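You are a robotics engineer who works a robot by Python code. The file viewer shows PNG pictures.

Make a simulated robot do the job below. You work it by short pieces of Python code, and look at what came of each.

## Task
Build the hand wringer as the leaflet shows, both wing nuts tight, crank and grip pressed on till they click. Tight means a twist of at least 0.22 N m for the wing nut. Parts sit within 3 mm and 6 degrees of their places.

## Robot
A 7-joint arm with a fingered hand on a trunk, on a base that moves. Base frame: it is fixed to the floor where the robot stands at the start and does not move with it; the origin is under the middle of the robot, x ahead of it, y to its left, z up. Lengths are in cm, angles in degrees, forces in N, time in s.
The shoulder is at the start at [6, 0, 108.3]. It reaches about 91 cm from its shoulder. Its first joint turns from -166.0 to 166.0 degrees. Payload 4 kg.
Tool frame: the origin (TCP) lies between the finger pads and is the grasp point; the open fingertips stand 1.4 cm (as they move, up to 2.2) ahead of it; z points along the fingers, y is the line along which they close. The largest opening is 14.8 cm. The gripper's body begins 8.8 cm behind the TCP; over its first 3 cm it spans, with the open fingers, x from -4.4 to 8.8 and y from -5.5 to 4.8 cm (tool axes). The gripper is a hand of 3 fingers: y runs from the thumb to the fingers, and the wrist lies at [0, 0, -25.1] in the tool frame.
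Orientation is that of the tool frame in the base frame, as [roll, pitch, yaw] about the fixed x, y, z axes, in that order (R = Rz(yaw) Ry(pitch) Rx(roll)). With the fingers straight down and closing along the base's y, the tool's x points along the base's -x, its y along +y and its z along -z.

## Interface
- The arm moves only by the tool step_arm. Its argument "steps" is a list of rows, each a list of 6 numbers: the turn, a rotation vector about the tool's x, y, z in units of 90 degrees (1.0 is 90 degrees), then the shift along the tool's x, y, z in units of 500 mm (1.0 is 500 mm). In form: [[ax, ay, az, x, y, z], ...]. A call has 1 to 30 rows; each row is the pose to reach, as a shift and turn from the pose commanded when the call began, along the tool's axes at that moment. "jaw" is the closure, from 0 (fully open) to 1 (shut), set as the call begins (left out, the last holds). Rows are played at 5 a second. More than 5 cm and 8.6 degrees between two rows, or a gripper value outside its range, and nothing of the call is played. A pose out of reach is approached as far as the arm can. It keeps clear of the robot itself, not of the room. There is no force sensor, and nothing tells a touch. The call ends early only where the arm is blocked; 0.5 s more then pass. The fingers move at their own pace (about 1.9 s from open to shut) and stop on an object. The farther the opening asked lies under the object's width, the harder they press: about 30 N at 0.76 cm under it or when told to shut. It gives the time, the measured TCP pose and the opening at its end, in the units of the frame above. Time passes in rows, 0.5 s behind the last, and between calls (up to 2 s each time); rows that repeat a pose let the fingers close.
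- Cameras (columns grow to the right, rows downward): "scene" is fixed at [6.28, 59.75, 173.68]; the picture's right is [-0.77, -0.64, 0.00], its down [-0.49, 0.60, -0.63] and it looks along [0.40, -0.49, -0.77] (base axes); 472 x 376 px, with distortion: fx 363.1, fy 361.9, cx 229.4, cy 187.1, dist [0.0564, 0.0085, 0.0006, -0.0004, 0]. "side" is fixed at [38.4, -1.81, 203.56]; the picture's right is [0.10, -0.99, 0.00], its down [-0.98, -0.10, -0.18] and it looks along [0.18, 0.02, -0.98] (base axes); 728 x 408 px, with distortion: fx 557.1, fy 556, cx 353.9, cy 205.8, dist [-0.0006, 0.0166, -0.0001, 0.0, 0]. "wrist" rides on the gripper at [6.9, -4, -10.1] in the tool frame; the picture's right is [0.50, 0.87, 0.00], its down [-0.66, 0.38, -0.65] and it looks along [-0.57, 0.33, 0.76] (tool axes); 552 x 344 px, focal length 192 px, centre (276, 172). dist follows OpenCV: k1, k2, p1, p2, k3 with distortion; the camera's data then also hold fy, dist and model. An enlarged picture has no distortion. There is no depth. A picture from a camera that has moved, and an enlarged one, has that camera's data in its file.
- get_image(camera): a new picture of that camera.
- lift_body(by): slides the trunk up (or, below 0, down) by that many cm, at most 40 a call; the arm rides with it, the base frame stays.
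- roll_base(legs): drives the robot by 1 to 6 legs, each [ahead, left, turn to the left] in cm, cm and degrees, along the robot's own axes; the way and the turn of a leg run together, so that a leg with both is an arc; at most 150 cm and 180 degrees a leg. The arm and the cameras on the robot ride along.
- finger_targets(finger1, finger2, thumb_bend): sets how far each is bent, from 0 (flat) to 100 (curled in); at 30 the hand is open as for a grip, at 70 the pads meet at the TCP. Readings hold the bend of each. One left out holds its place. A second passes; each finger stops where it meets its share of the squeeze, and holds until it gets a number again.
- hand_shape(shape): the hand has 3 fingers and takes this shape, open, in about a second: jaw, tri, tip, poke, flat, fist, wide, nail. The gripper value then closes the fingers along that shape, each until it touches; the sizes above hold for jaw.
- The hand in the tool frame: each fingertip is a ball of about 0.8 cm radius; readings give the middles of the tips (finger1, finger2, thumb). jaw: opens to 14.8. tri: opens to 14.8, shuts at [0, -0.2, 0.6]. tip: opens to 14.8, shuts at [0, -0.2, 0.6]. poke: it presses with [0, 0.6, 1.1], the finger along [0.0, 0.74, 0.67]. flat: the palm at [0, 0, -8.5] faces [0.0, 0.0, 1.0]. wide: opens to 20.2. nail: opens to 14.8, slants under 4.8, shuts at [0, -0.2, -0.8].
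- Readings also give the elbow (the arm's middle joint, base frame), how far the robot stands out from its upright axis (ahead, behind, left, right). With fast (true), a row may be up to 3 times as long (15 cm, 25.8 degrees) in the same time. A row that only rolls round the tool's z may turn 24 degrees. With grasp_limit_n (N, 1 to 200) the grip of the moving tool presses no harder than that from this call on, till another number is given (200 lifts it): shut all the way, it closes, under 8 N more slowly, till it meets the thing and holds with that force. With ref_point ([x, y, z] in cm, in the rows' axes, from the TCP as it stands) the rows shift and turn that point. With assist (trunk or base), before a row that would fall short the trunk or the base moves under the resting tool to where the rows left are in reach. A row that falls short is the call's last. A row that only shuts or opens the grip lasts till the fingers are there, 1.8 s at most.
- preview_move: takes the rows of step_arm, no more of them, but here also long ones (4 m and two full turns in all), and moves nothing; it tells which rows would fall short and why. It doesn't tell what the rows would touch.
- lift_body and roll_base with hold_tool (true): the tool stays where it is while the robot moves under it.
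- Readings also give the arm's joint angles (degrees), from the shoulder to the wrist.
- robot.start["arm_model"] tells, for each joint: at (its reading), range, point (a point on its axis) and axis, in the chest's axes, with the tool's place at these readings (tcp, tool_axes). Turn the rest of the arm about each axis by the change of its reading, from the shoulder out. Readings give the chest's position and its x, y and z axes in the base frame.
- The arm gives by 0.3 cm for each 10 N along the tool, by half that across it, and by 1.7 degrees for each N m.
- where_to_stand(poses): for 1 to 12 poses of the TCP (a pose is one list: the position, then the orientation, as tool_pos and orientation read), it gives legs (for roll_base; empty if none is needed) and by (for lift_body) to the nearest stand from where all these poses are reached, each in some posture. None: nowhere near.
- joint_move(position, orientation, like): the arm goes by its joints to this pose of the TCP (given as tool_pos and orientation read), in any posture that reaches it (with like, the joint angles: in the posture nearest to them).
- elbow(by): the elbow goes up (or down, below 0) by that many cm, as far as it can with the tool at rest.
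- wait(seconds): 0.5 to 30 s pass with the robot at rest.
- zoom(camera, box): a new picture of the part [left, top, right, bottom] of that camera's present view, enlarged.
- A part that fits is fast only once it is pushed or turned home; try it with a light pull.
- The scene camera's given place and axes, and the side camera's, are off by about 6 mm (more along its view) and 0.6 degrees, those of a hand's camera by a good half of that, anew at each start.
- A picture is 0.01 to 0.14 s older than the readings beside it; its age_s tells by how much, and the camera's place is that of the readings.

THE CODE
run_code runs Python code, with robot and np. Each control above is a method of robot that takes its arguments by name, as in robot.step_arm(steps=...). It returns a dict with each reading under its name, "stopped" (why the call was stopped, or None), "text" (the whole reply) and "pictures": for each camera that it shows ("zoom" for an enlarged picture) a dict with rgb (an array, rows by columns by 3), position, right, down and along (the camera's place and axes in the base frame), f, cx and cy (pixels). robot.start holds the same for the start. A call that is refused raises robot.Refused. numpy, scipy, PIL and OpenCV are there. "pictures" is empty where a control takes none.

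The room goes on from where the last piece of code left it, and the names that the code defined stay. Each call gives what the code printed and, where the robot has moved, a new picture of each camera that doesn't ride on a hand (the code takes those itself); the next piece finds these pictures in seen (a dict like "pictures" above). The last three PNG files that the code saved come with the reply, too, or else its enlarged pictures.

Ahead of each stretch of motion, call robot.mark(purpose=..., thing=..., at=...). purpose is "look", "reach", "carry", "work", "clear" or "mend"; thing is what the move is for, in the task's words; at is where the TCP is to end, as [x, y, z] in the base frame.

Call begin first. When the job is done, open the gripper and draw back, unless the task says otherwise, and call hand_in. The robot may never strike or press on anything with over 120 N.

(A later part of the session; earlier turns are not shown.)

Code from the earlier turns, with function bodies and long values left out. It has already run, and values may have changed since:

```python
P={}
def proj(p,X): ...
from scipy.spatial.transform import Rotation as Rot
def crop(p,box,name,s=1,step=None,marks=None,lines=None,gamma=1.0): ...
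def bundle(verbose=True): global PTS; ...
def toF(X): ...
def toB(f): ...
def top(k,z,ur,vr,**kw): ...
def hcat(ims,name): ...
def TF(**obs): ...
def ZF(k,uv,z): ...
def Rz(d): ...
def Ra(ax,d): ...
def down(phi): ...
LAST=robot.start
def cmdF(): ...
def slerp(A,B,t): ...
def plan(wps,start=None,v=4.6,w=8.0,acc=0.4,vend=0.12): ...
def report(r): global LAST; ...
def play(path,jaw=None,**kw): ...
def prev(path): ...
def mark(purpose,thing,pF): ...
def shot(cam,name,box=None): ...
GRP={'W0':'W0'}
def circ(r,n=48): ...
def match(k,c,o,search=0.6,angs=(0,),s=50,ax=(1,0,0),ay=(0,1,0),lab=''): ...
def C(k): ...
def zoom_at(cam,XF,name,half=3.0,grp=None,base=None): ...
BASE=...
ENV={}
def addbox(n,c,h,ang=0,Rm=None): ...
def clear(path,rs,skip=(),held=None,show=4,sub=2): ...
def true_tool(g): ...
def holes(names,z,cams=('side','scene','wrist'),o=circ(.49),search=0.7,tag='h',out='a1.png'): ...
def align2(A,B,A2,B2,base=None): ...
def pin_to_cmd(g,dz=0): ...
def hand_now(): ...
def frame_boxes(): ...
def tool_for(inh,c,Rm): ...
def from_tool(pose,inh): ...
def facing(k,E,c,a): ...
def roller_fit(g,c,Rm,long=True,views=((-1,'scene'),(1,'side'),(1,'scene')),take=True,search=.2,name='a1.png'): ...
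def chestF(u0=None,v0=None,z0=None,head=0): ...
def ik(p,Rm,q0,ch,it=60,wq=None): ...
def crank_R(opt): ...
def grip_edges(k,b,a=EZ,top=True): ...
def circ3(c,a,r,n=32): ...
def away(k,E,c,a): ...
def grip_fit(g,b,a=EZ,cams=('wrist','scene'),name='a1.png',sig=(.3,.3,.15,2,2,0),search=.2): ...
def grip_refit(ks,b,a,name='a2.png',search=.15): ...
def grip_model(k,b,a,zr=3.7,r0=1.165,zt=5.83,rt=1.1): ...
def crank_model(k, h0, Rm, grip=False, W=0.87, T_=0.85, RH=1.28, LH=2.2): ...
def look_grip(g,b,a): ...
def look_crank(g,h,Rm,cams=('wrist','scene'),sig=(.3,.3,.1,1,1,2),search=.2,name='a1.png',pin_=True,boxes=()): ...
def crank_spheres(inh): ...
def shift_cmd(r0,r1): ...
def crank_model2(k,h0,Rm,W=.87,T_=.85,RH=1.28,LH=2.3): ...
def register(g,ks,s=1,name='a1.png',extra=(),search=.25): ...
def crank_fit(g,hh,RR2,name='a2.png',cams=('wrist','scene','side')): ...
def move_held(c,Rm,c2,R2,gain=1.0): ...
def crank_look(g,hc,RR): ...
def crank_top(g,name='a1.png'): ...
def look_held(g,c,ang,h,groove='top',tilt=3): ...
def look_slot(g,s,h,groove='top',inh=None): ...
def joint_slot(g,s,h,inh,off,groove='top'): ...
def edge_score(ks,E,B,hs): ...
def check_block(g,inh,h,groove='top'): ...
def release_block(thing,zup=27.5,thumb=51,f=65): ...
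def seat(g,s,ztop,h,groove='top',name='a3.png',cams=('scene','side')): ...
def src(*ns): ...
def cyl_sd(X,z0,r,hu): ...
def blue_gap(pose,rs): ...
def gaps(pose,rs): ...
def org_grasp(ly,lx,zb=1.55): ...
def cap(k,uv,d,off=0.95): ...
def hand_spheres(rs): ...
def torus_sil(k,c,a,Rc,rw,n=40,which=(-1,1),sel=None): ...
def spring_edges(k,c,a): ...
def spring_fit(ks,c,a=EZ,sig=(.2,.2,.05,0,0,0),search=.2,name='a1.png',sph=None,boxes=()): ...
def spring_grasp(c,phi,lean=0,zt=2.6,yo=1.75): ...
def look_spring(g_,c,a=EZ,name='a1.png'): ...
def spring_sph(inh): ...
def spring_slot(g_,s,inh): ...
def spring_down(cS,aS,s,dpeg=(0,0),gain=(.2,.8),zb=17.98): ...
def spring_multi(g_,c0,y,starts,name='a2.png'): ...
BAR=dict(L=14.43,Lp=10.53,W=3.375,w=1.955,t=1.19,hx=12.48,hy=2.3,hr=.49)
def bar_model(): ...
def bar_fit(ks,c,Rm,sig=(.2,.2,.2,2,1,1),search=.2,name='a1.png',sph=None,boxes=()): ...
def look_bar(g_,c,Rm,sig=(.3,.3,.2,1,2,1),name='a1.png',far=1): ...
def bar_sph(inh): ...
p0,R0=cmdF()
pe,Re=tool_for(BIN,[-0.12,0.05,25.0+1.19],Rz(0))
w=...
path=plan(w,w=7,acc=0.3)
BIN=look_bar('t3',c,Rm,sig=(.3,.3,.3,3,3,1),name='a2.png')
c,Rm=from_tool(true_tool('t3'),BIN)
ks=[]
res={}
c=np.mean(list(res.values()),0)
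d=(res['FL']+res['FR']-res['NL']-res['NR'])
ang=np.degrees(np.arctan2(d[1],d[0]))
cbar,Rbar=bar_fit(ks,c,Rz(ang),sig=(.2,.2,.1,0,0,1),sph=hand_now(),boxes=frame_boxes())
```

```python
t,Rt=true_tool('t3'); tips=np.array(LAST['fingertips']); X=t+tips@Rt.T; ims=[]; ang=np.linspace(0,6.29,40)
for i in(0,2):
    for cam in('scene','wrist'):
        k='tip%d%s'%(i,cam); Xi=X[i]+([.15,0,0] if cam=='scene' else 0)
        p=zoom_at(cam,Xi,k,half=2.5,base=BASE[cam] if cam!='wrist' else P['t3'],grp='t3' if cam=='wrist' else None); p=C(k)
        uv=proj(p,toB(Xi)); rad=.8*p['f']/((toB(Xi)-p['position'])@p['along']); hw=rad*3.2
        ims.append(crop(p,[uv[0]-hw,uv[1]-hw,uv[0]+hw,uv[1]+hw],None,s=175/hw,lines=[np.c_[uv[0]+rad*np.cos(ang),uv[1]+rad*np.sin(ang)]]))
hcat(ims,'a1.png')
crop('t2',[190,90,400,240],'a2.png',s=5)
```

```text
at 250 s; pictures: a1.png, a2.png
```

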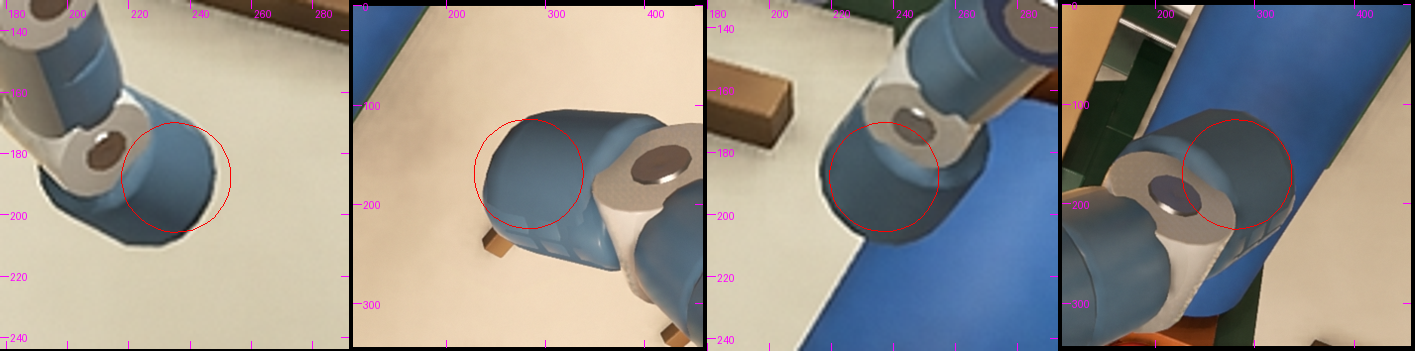

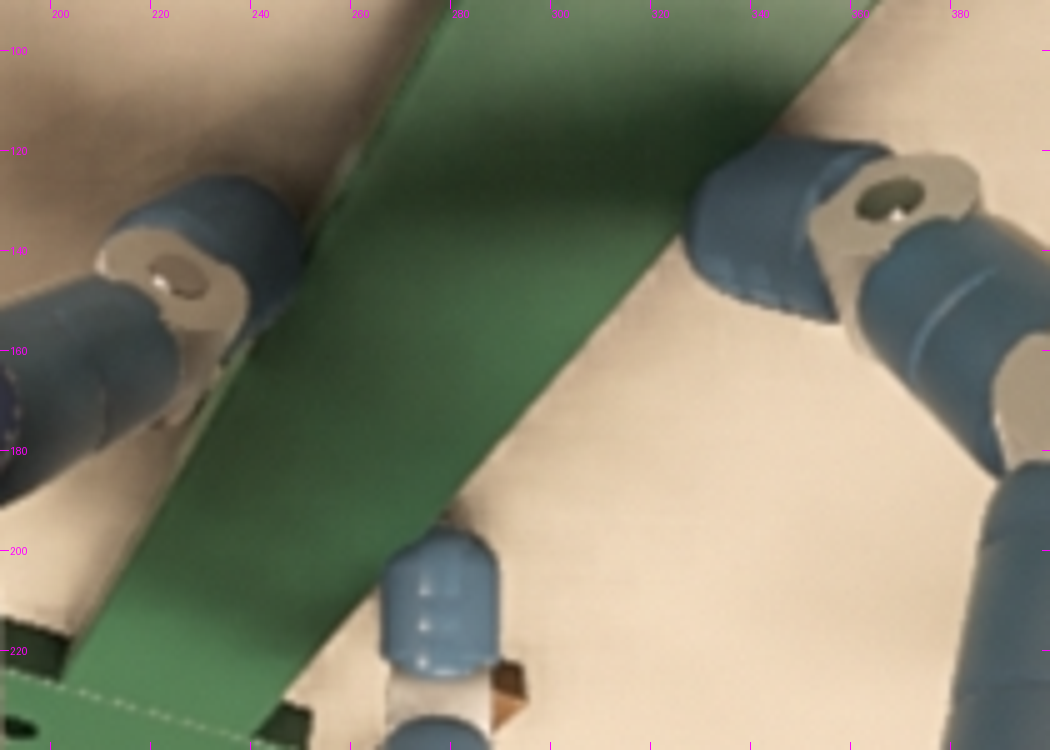

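```python
Rg=down(180.3); g=cbar+[-.2,.08,0]+Rg[:,1]*2.05; g[2]=1.2; pre=g+[0,0,3.0]; p0,R0=cmdF()
addbox('bar',[cbar[0],cbar[1],.55],[14.4,1.9,.6],90)
w=[dict(p=[12,3,28.5],R=slerp(R0,Rg,.4),b=5),dict(p=[26,5,24],R=slerp(R0,Rg,.85),b=5),dict(p=pre+[-.3,0,6],R=Rg,b=3),dict(p=pre,v=2.5)]
path=plan(w); clear(path+[(g,Rg)],(2.3,2.3,5.45),show=6)
mark('mend','top bar',g)
r=robot.finger_targets(finger1=62,finger2=62,thumb_bend=45); report(r)
r=play(path,grasp_limit_n=30)
shot('wrist','t4'); GRP['t4']='t4'; pin_to_cmd('t4'); zoom_at('wrist',cbar+[0,12,0],'t4z',half=5,grp='t4',base=P['t4'])
cb2,Rb2=bar_fit(['t4','t4z'],cbar+[-.2,.08,0],Rbar,sig=(.3,.3,.15,0,0,1),sph=hand_now())
```

```text
clear: [('table', (-0.22, 'f1', 17)), ('bar', (0.4, 'th', 17)), ('studR', (2.62, 'th', 4)), ('stk1', (2.96, 'f2', 17)), ('crgrip', (4.57, 'f1', 17)), ('nutB', (4.64, 'th', 17))] | max wrist dist 46.8
t 250.7 stopped None | cmd [-0.18  0.28 26.49] phi 89.5 | read-cmd [ 0.11  0.02 -0.04] [ 0.15 -0.18 -0.1 ]
   open 5.33 fingers bend [62.0, 62.0, 45.0] tips [[2.03, 1.17, 0.58], [-2.02, 1.27, 0.59], [-0.04, -5.38, 0.58]]
   q [-35.5, 12.9, -19.4, 110.7, 4.1, 57.5, 14.7] elbowF [  6.79 -27.95  66.06] chest [18.08, -19.67, 114.17]
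t 254.5 stopped None | cmd [29.54  5.23  4.2 ] phi -179.7 | read-cmd [ 0.02 -0.12 -0.06] [ 0.   -0.   -0.03]
   open 5.33 fingers bend [62.0, 62.0, 45.0] tips [[1.95, 1.16, 0.6], [-1.9, 1.22, 0.58], [-0.04, -5.38, 0.58]]
   q [15.5, 45.5, -8.6, 104.2, 11.8, 31.2, -122.2] elbowF [ 19.73 -11.91  55.26] chest [17.93, -19.84, 114.23]
fit [ 0.02 -0.12  0.07 -0.   -0.   -0.07] sd [0.01 0.07 0.05 0.   0.   0.08] n 707
bar [31.68  5.03  1.41] rotvec [-0.   -0.   90.04]
at 254 s; pictures: scene, side, a1.png
```

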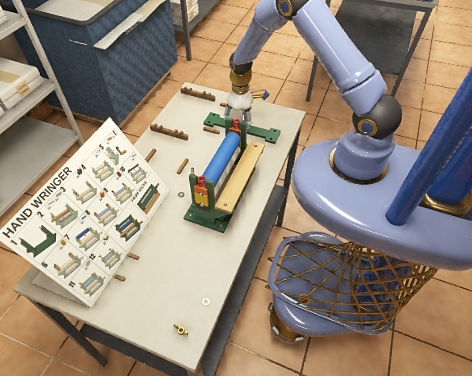

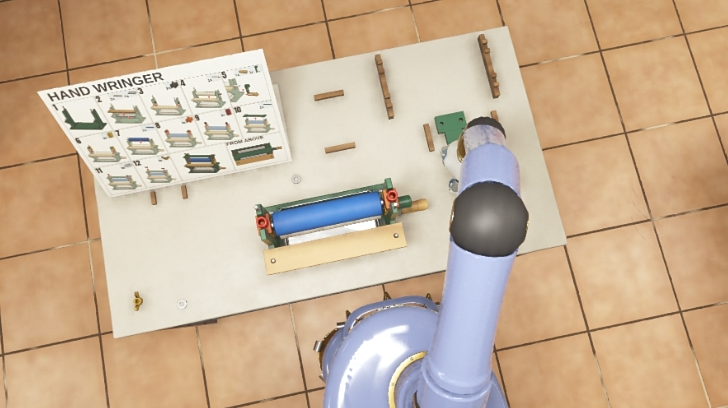

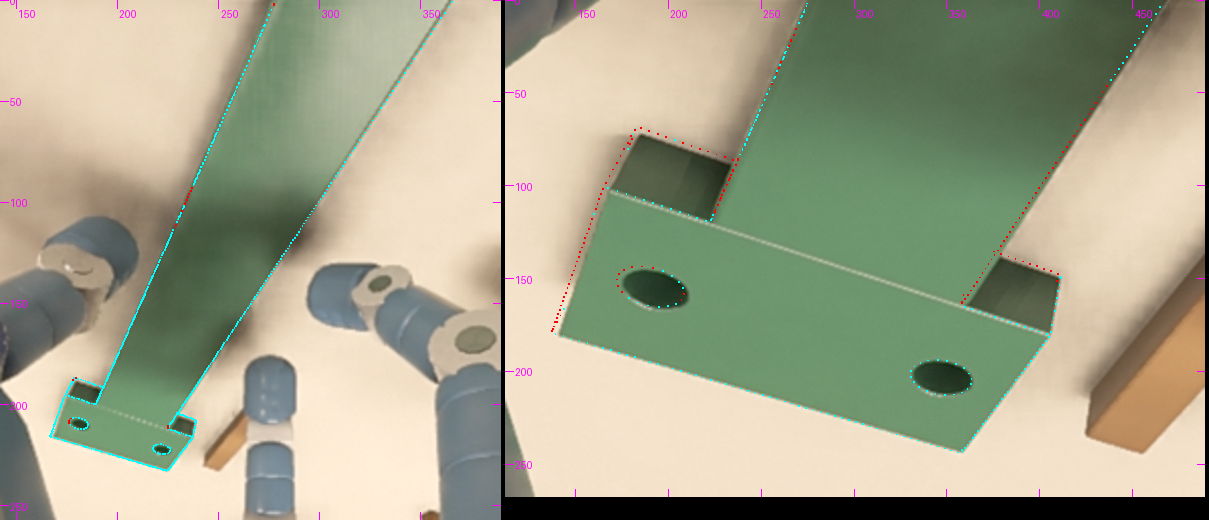

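```python
BAR['w']=1.95
cb2,Rb2=bar_fit(['t4','t4z'],cbar+[-.15,.1,.05],Rbar,sig=(.3,.3,.04,0,0,1),sph=hand_now())
```

```text
fit [ 0.01 -0.03  0.02  0.   -0.    0.08] sd [0.01 0.05 0.03 0.   0.   0.07] n 864
bar [31.7   5.28  1.25] rotvec [ 0.   -0.   90.46]
at 254 s; pictures: a1.png
```

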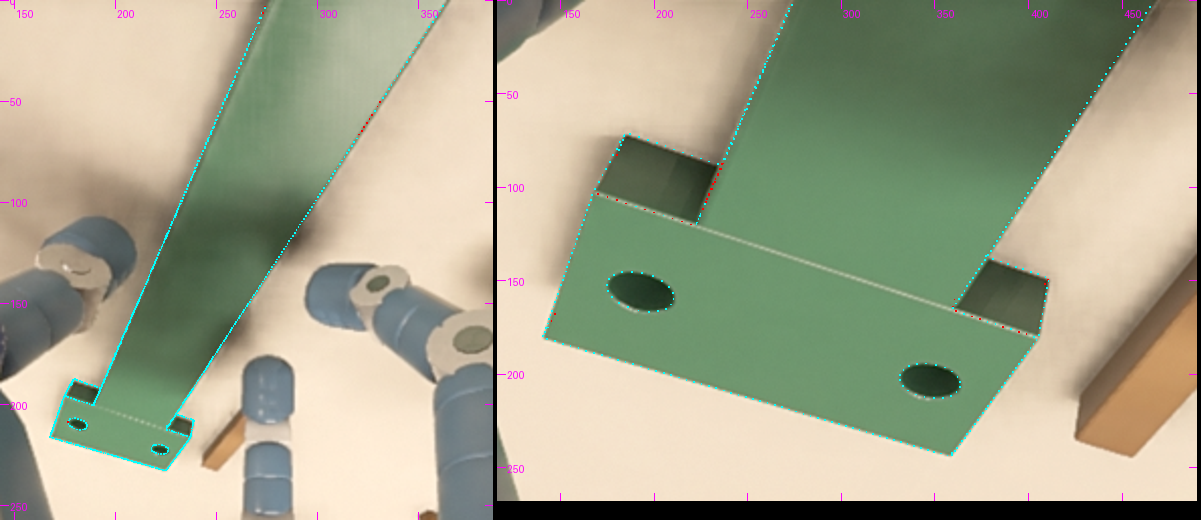

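```python
g=cb2+Rg[:,1]*2.0; g[2]=1.2
w=[dict(p=g+[0,0,1.8],v=1.2,b=.5),dict(p=g+[0,0,.55],v=.9,b=.2),dict(p=g-Rg[:,1]*.42+[0,0,.3],v=.4,b=.1),dict(p=g-Rg[:,1]*.45,v=.25)]
r=play(plan(w))
r=robot.finger_targets(thumb_bend=76); report(r)
BIN=look_bar('t5',cb2+[-.6,0,0],Rb2,sig=(.4,.1,.1,1,2,1)); crop('t5',[150,90,400,260],'a2.png',s=4)
```

```text
t 255.8 stopped None | cmd [30.15  5.27  1.2 ] phi -179.7 | read-cmd [ 0.19 -0.15  0.02] [ 0.   -0.   -0.03]
   open 5.34 fingers bend [62.0, 62.0, 45.0] tips [[1.88, 1.17, 0.57], [-1.9, 1.22, 0.58], [-0.04, -5.38, 0.58]]
   q [16.3, 49.7, -8.6, 102.5, 13.7, 28.8, -124.4] elbowF [ 20.45 -10.72  52.87] chest [18.1, -19.8, 114.2]
t 257.0 stopped None | cmd [30.15  5.27  1.2 ] phi -179.7 | read-cmd [ 0.19 -0.04  0.23] [ 0.2  -1.2  -0.13]
   open 3.94 fingers bend [61.0, 61.0, 60.0] tips [[2.0, 1.37, 0.64], [-2.01, 1.32, 0.66], [0.01, -3.72, 1.1]]
   q [15.1, 49.3, -9.6, 102.9, 13.3, 28.3, -123.5] elbowF [ 19.97 -10.66  53.34] chest [18.06, -19.82, 114.2]
fit [ 0.01  0.02 -0.03  0.07  0.21  0.04] sd [0.02 0.04 0.04 0.23 0.4  0.11] n 670
bar [31.3   5.29  0.97] rotvec [ 0.49  1.33 90.21]
in hand [-0.01 -1.14  0.25]
at 257 s; pictures: scene, side, a1.png, a2.png
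```

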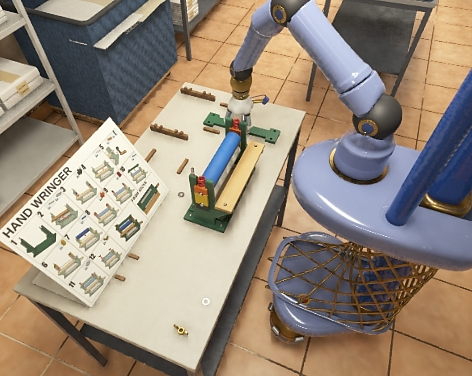

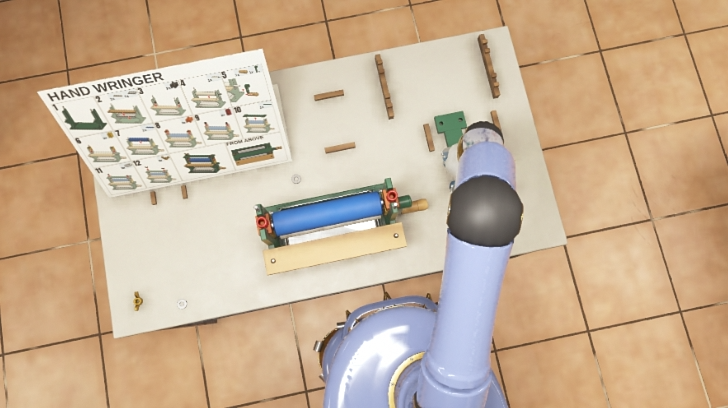

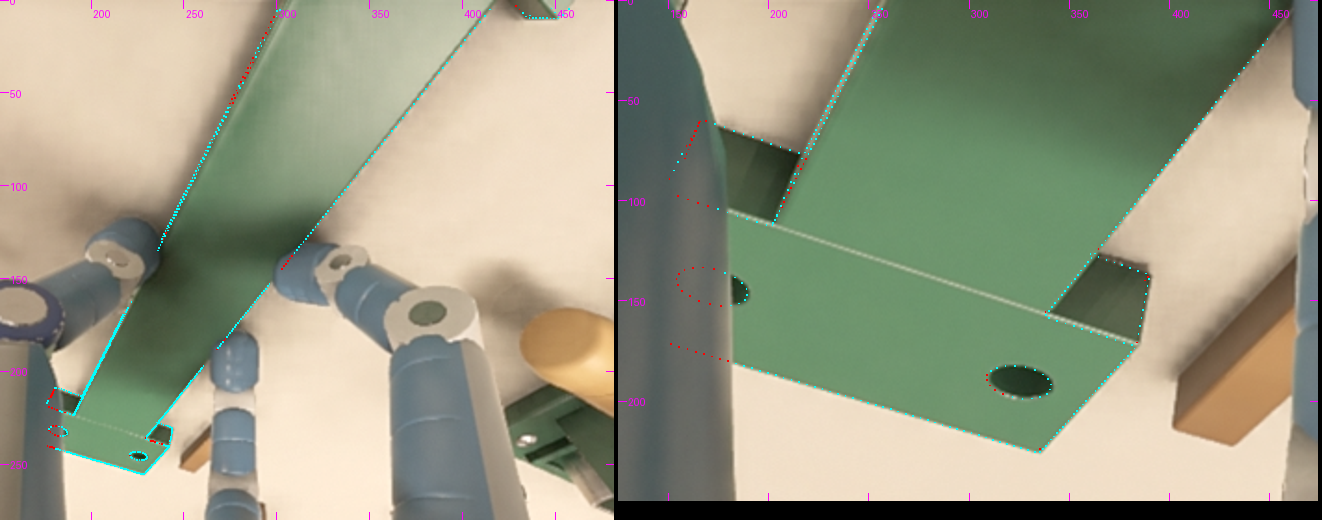

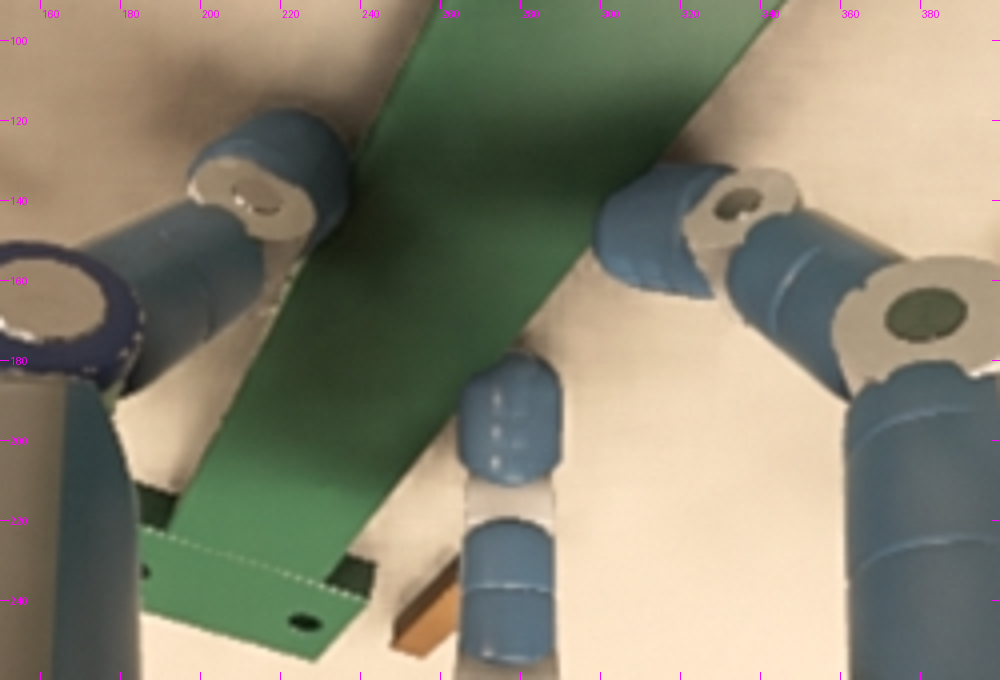

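```python
p0,R0=cmdF(); tb=p0+R0@[0,-3.72,1.1]; Rr=Ra(R0[:,0],4.0)
if (tb+Rr@(p0+R0@[0,1.35,.65]-tb))[2]>(p0+R0@[0,1.35,.65])[2]: Rr=Rr.T
p1=tb+Rr@(p0-tb)+[0,0,.1]; print(p1,(p1+Rr@R0@[0,1.35,.65]))
r=play(plan([dict(p=p1,R=Rr@R0)],w=1.5))
BIN=look_bar('t6',*from_tool(true_tool('t5'),BIN),sig=(.3,.1,.2,1,3,1)); crop('t6',[150,90,400,260],'a2.png',s=4)
```

```text
[30.08  5.27  1.04] [28.78  5.26  0.3 ]
t 258.6 stopped None | cmd [30.08  5.27  1.04] phi -179.7 | read-cmd [ 0.39 -0.01  0.45] [ 0.2   0.1  -0.23]
   open 3.93 fingers bend [61.0, 61.0, 61.0] tips [[2.01, 1.48, 0.67], [-2.0, 1.38, 0.73], [0.03, -3.59, 1.04]]
   q [11.7, 49.4, -12.0, 104.0, 12.3, 26.4, -120.7] elbowF [ 18.17 -10.38  53.01] chest [18.08, -19.84, 114.2]
fit [-0.    0.01 -0.01  0.   -0.    0.01] sd [0.01 0.04 0.04 0.23 0.39 0.09] n 712
bar [31.22  5.31  0.86] rotvec [-0.2   0.85 90.29]
in hand [-0.04 -1.12  0.25]
at 259 s; pictures: scene, side, a1.png, a2.png
```

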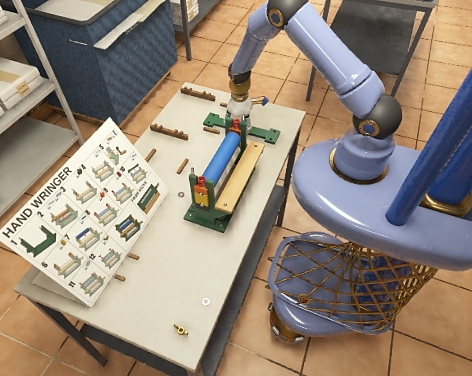

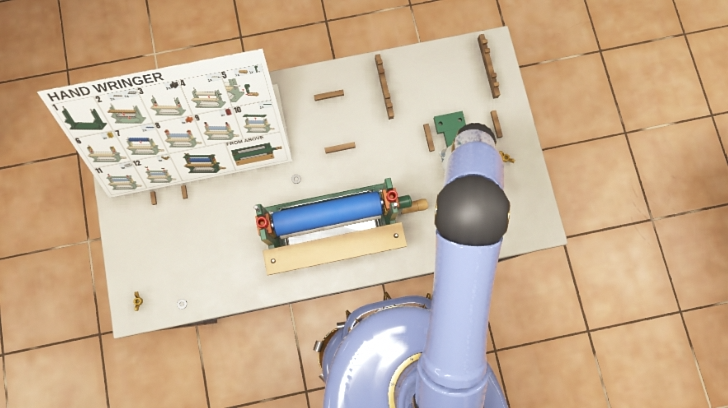

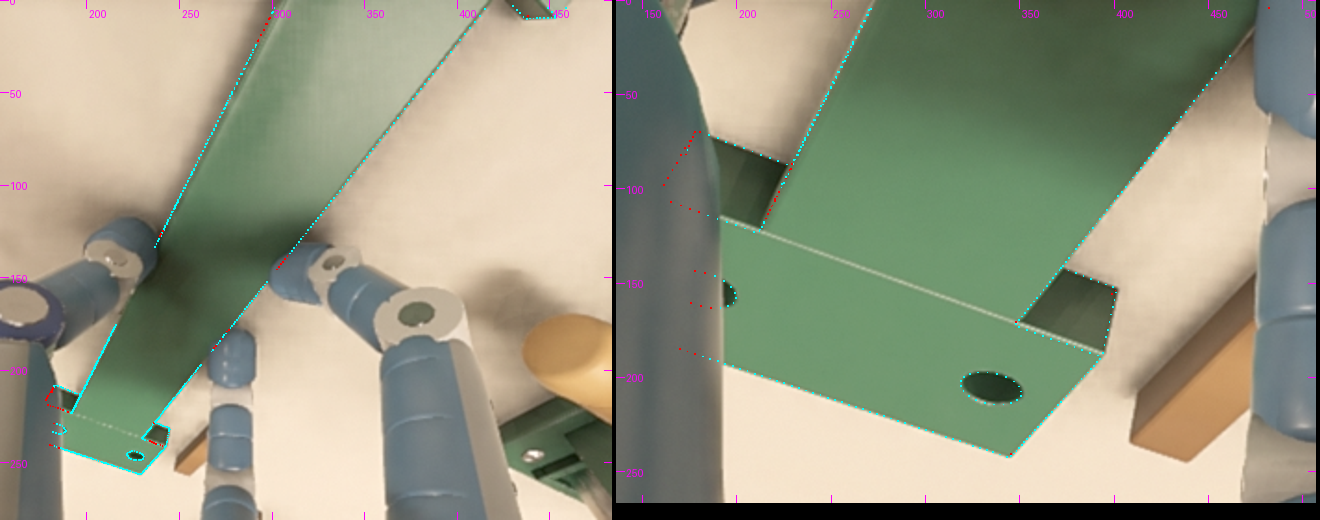

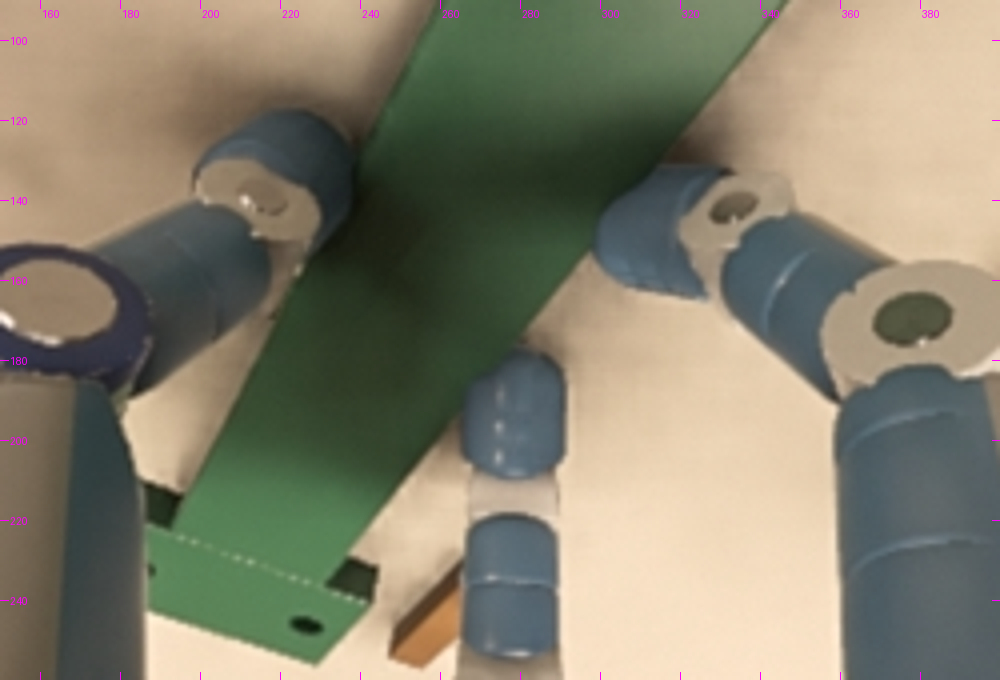

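```python
p0,R0=cmdF(); r=play(plan([dict(p=p0+[0.1,0,.7],v=.35,b=.1),dict(p=p0+[.1,0,2.4],v=.6)]))
c,Rm=from_tool(cmdF(),BIN); BIN2=look_bar('t7',c,Rm,sig=(.3,.1,.3,2,3,1)); crop('t7',[150,90,400,260],'a2.png',s=4)
zoom_at('scene',[31,-5,2],'t7c',half=7,base=BASE['scene']); crop('t7c',[0,0,472,376],'a3.png',s=2)
```

```text
t 260.1 stopped None | cmd [30.18  5.27  3.44] phi -179.7 | read-cmd [ 0.03 -0.08  0.07] [-0.    0.3  -0.23]
   open 3.93 fingers bend [61.0, 61.0, 61.0] tips [[1.98, 1.31, 0.75], [-2.04, 1.23, 0.67], [0.04, -3.73, 1.08]]
   q [11.4, 46.5, -12.4, 104.7, 11.5, 28.7, -120.3] elbowF [ 18.32 -11.22  54.48] chest [18.07, -19.81, 114.23]
fit [-0.   -0.01 -0.01  0.05 -0.07 -0.01] sd [0.01 0.04 0.04 0.25 0.43 0.09] n 699
bar [31.42  5.28  3.13] rotvec [ 0.6  -0.37 90.03]
in hand [-0.01 -1.21  0.38]
at 260 s; pictures: scene, side, a1.png, a2.png, a3.png
```

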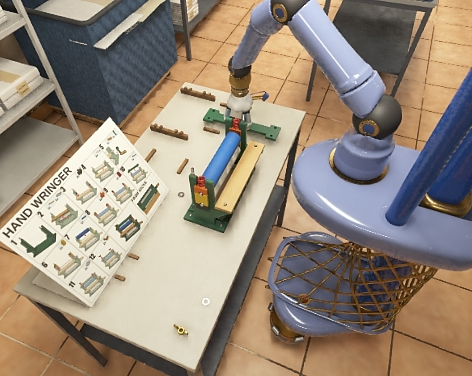

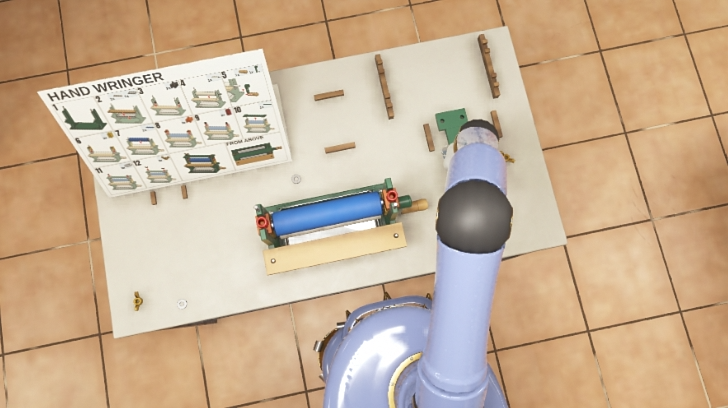

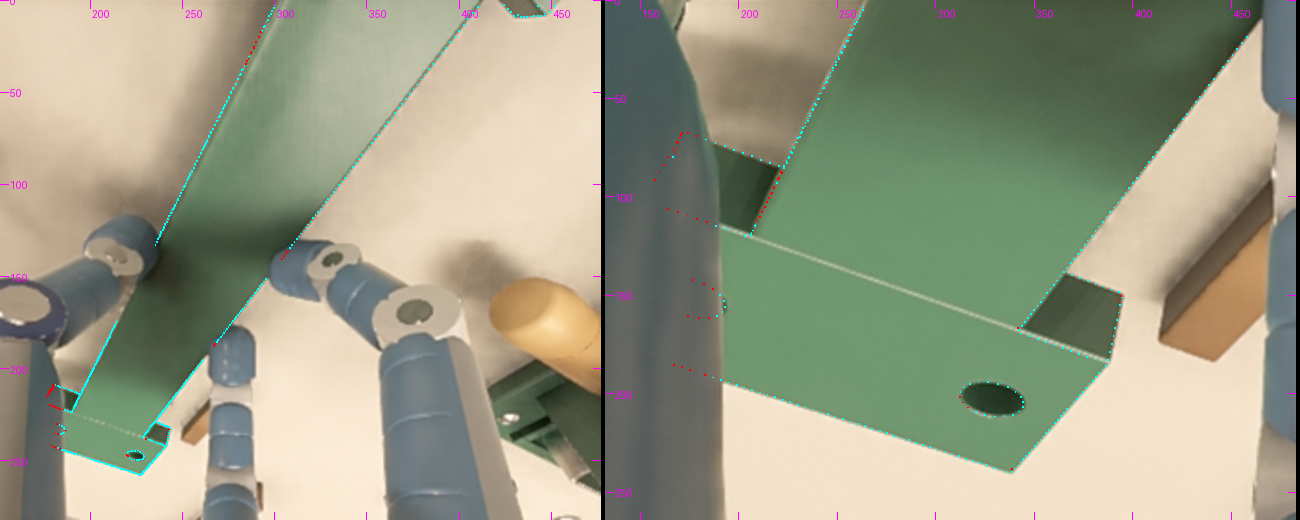

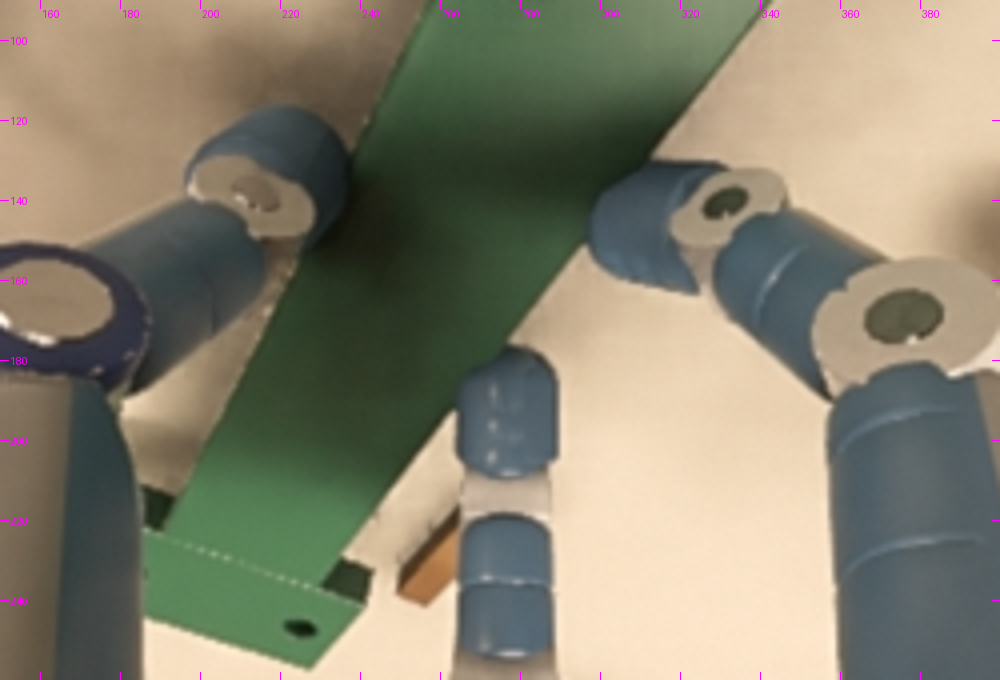

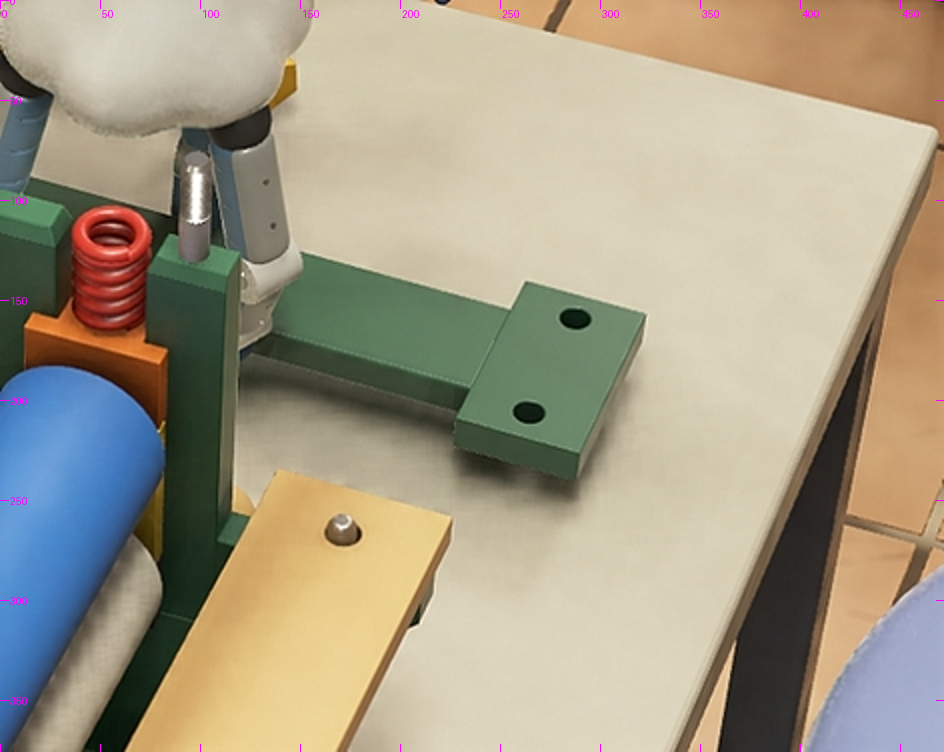

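```python
r=robot.wait(seconds=1.0); report(r)
c,Rm=from_tool(true_tool('t7'),BIN2); BIN=look_bar('t8',c,Rm,sig=(.1,.1,.2,1,2,1))
print(Rot.from_matrix(BIN[1]@BIN2[1].T).as_rotvec()*57.3)
```

```text
t 261.1 stopped None | cmd [30.18  5.27  3.44] phi -179.7 | read-cmd [ 0.14 -0.11 -0.16] [ 0.2  -0.1  -0.13]
   open 3.93 fingers bend [61.0, 61.0, 61.0] tips [[1.98, 1.31, 0.75], [-2.04, 1.23, 0.67], [0.04, -3.73, 1.08]]
   q [11.1, 46.6, -12.6, 104.8, 11.4, 28.2, -120.0] elbowF [ 18.07 -11.2   54.46] chest [18.06, -19.81, 114.23]
fit [ 0.    0.01  0.01 -0.03 -0.17  0.02] sd [0.01 0.04 0.04 0.24 0.42 0.09] n 703
bar [31.42  5.28  3.14] rotvec [ 0.38 -0.76 90.07]
in hand [-0.01 -1.22  0.38]
[ 0.01 -0.   -0.  ]
at 261 s; pictures: scene, side, a1.png
```

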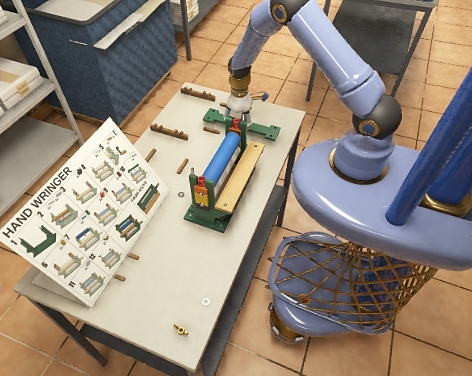

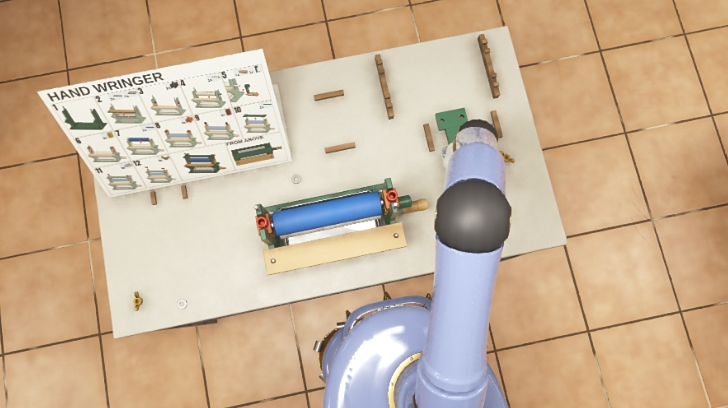

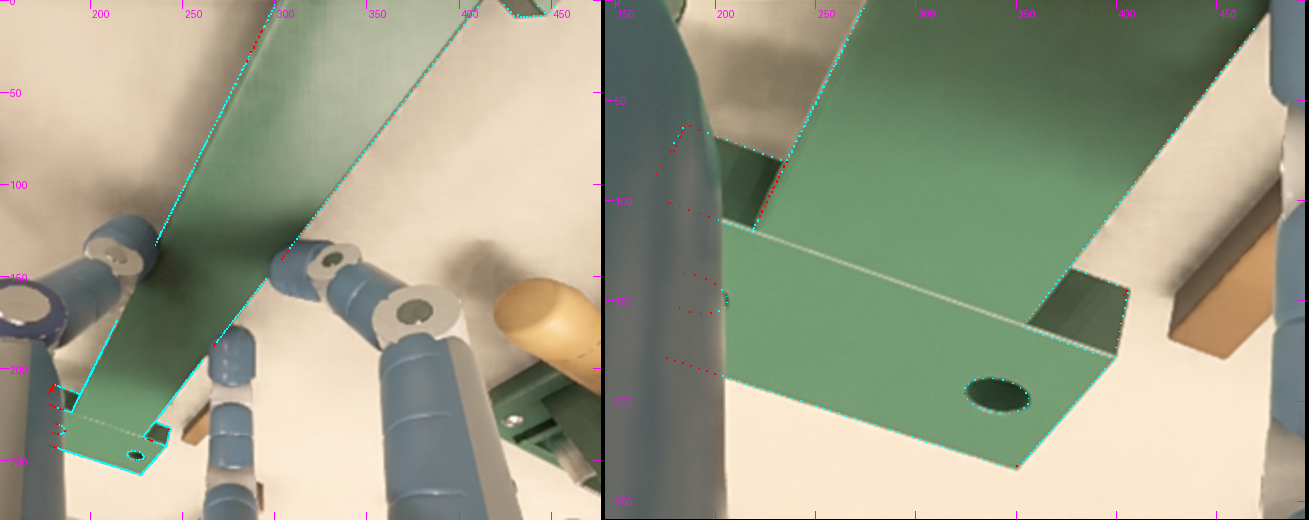

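```python
ENV.pop('bar',None)
p0,R0=cmdF(); pe,Re=tool_for(BIN,[-0.12,0.05,24.7+1.19],Rz(0))
w=[dict(p=p0+[0,0,7],v=2.4,b=4),dict(p=[29.5,3.8,28.5],R=slerp(R0,Re,.42),v=3.2,b=4.5),dict(p=pe+[14,0,3.0],R=slerp(R0,Re,.88),v=3.0,b=4),dict(p=pe+[1,0,1.5],R=Re,v=3.0,b=1),dict(p=pe,v=.9)]
path=plan(w,w=6,acc=0.2); clear(path[:-3],(2.3,2.3,3.7),held=bar_sph(BIN),show=5)
mark('carry','top bar',pe-[0,0,3.65]); r=play(path)
c,Rm=from_tool(cmdF(),BIN); BIN=look_bar('t9',c,Rm,sig=(.15,.15,.15,2,1.5,1),name='a2.png')
def bar_views(tag,c,Rm,take=True,sig=(.2,.2,.2,2,1,1),search=.2):
    ks=[]
    for s in(-1,1):
        for cam in('side','scene'):
            k='%s%d%s'%(tag,s,cam); ks.append(k)
            if take: zoom_at(cam,c+[s*12.3,0,-1],k,half=4.5,base=BASE[cam])
    return bar_fit(ks,c,Rm,sig=sig,sph=hand_now(),search=search)
c,Rm=from_tool(true_tool('t9'),BIN); cb,Rb=bar_views('t9',c+[.12,0,0],Rm)
```

```text
clear: [('stk1', (2.63, 'held', 0)), ('studR', (2.71, 'held', 20)), ('table', (2.83, 'held', 0)), ('studL', (2.87, 'held', 20)), ('postBR', (5.42, 'held', 20))] | max wrist dist 48.5
t 266.4 stopped None | cmd [-0.13  1.29 26.19] phi 90.1 | read-cmd [ 0.11 -0.07  0.11] [-0.05 -0.    0.02]
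   open 3.93 fingers bend [61.0, 61.0, 61.0] tips [[1.98, 1.31, 0.75], [-2.04, 1.23, 0.67], [0.04, -3.73, 1.08]]
   q [-37.8, 17.3, -25.4, 106.2, 9.9, 62.0, 8.0] elbowF [  5.39 -25.86  64.85] chest [18.04, -19.79, 114.27]
fit [ 0.04 -0.02  0.03  0.23  0.19  0.11] sd [0.04 0.01 0.04 0.44 0.24 0.09] n 685
bar [-0.11  0.04 25.87] rotvec [-0.2  -0.24  0.1 ]
in hand [-0.01 -1.22  0.4 ]
fit [-0.   -0.01  0.    0.1  -0.01 -0.01] sd [0.01 0.01 0.02 0.38 0.08 0.04] n 1101
bar [-0.17  0.08 25.63] rotvec [ 0.23 -1.09 -0.06]
at 266 s; pictures: scene, side, a2.png, a1.png
```

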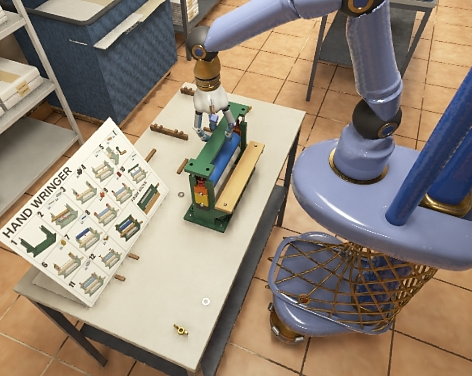

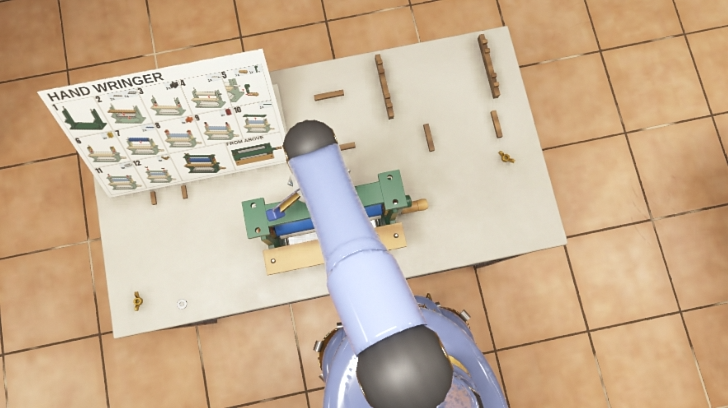

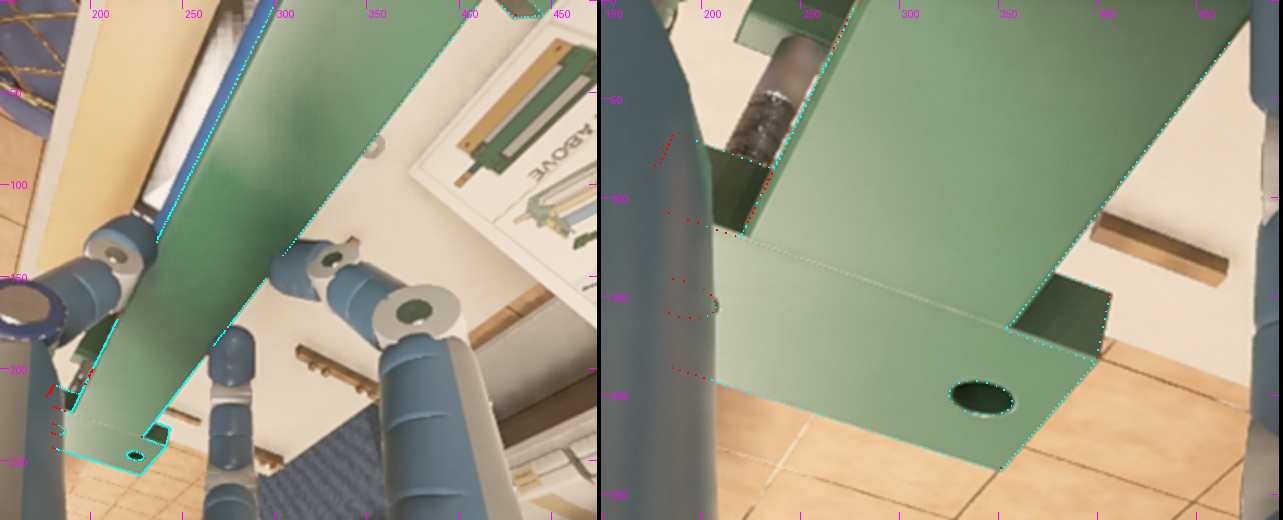

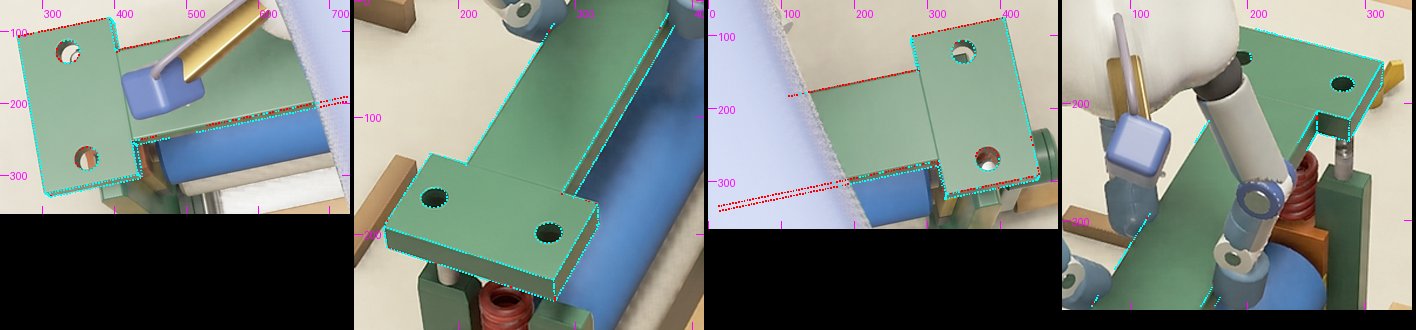

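```python
H={nm:cb+Rb@[sx*12.48,sy*2.3,0] for nm,sx,sy in(('LB',-1,1),('LF',-1,-1),('RF',1,-1),('RB',1,1))}
res=holes(H,25.8,cams=('side','scene'),tag='t10',search=.6)
HH={}
for nm in H:
    ob={res[nm,cam][0]:res[nm,cam][1] for cam in('side','scene')}; X,e=TF(**ob); HH[nm]=X; print(nm,X,e)
print('studs',toF(PTS['studL']),toF(PTS['studR']))
hcat([crop('t10_LB_side',[300,140,430,270],None,s=4),crop('t10_RF_side',[300,140,430,270],None,s=4)],'a2.png')
```

```text
LB [-12.67   2.4   25.43] [0.02 0.02]
LF [-12.67  -2.2   25.45] [0.03 0.03]
RF [12.35 -2.2  25.85] [0.03 0.03]
RB [12.34  2.39 25.83] [0.02 0.02]
studs [-12.49   2.32  23.92] [12.49 -2.32 23.91]
at 266 s; pictures: a1.png, a2.png
```

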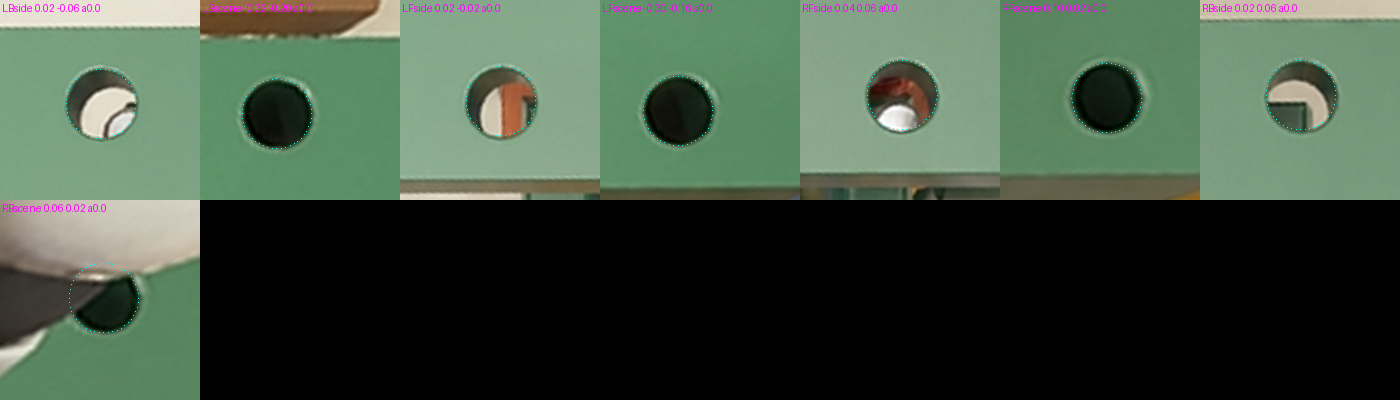

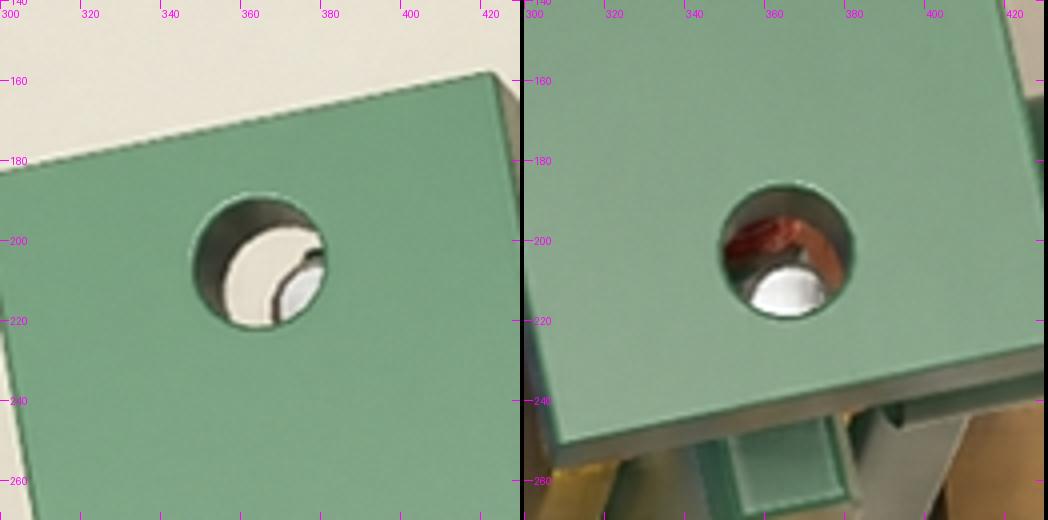

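```python
print(ZF('t10_RF_side',(365.5,214.5),23.91),ZF('t10_LB_side',(379.5,215),23.91))
t1=align2(HH['LB'],HH['RF'],[-12.51,2.30,25.4],[12.51,-2.30,25.4])
# level about the long axis too (holes LB/LF and RB/RF are at equal heights, so keep roll)
A=(HH['LB']+HH['LF'])/2; B=(HH['RB']+HH['RF'])/2; t1=align2(A,B,[-12.51,0.0,25.42],[12.51,0.0,25.42])
w=[dict(p=t1['p'],R=t1['R'],v=.2,b=.05),dict(p=t1['p']-[0,0,.95],v=.22)]
path=plan(w,w=.8); print(len(path)); r=play(path)
H={nm:np.array([sx*12.5,sy*2.3,24.5]) for nm,sx,sy in(('LB',-1,1),('LF',-1,-1),('RF',1,-1))}
res=holes(H,24.5,cams=('side','scene'),tag='t11',search=.6)
for nm in H:
    ob={res[nm,cam][0]:res[nm,cam][1] for cam in('side','scene')}; X,e=TF(**ob); HH[nm]=X; print(nm,X,e)
hcat([crop('t11_LB_side',[300,140,430,270],None,s=4),crop('t11_RF_side',[300,140,430,270],None,s=4)],'a2.png')
```

```text
[12.48 -2.22 23.91] [-12.5    2.36  23.91]
8
t 268.2 stopped None | cmd [ 0.05  1.19 25.02] phi 90.2 | read-cmd [0.05 0.09 0.03] [-0.25 -0.02 -0.09]
   open 3.93 fingers bend [61.0, 61.0, 61.0] tips [[2.0, 1.31, 0.81], [-2.04, 1.23, 0.67], [0.04, -3.73, 1.08]]
   q [-36.7, 18.2, -25.0, 107.4, 11.4, 60.2, 6.2] elbowF [  5.28 -25.34  64.88] chest [18.05, -19.78, 114.26]
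LB [-12.5    2.35  24.58] [0.02 0.02]
LF [-12.52  -2.26  24.65] [0.02 0.02]
RF [12.48 -2.3  24.5 ] [0.02 0.02]
at 268 s; pictures: scene, side, a1.png, a2.png
```

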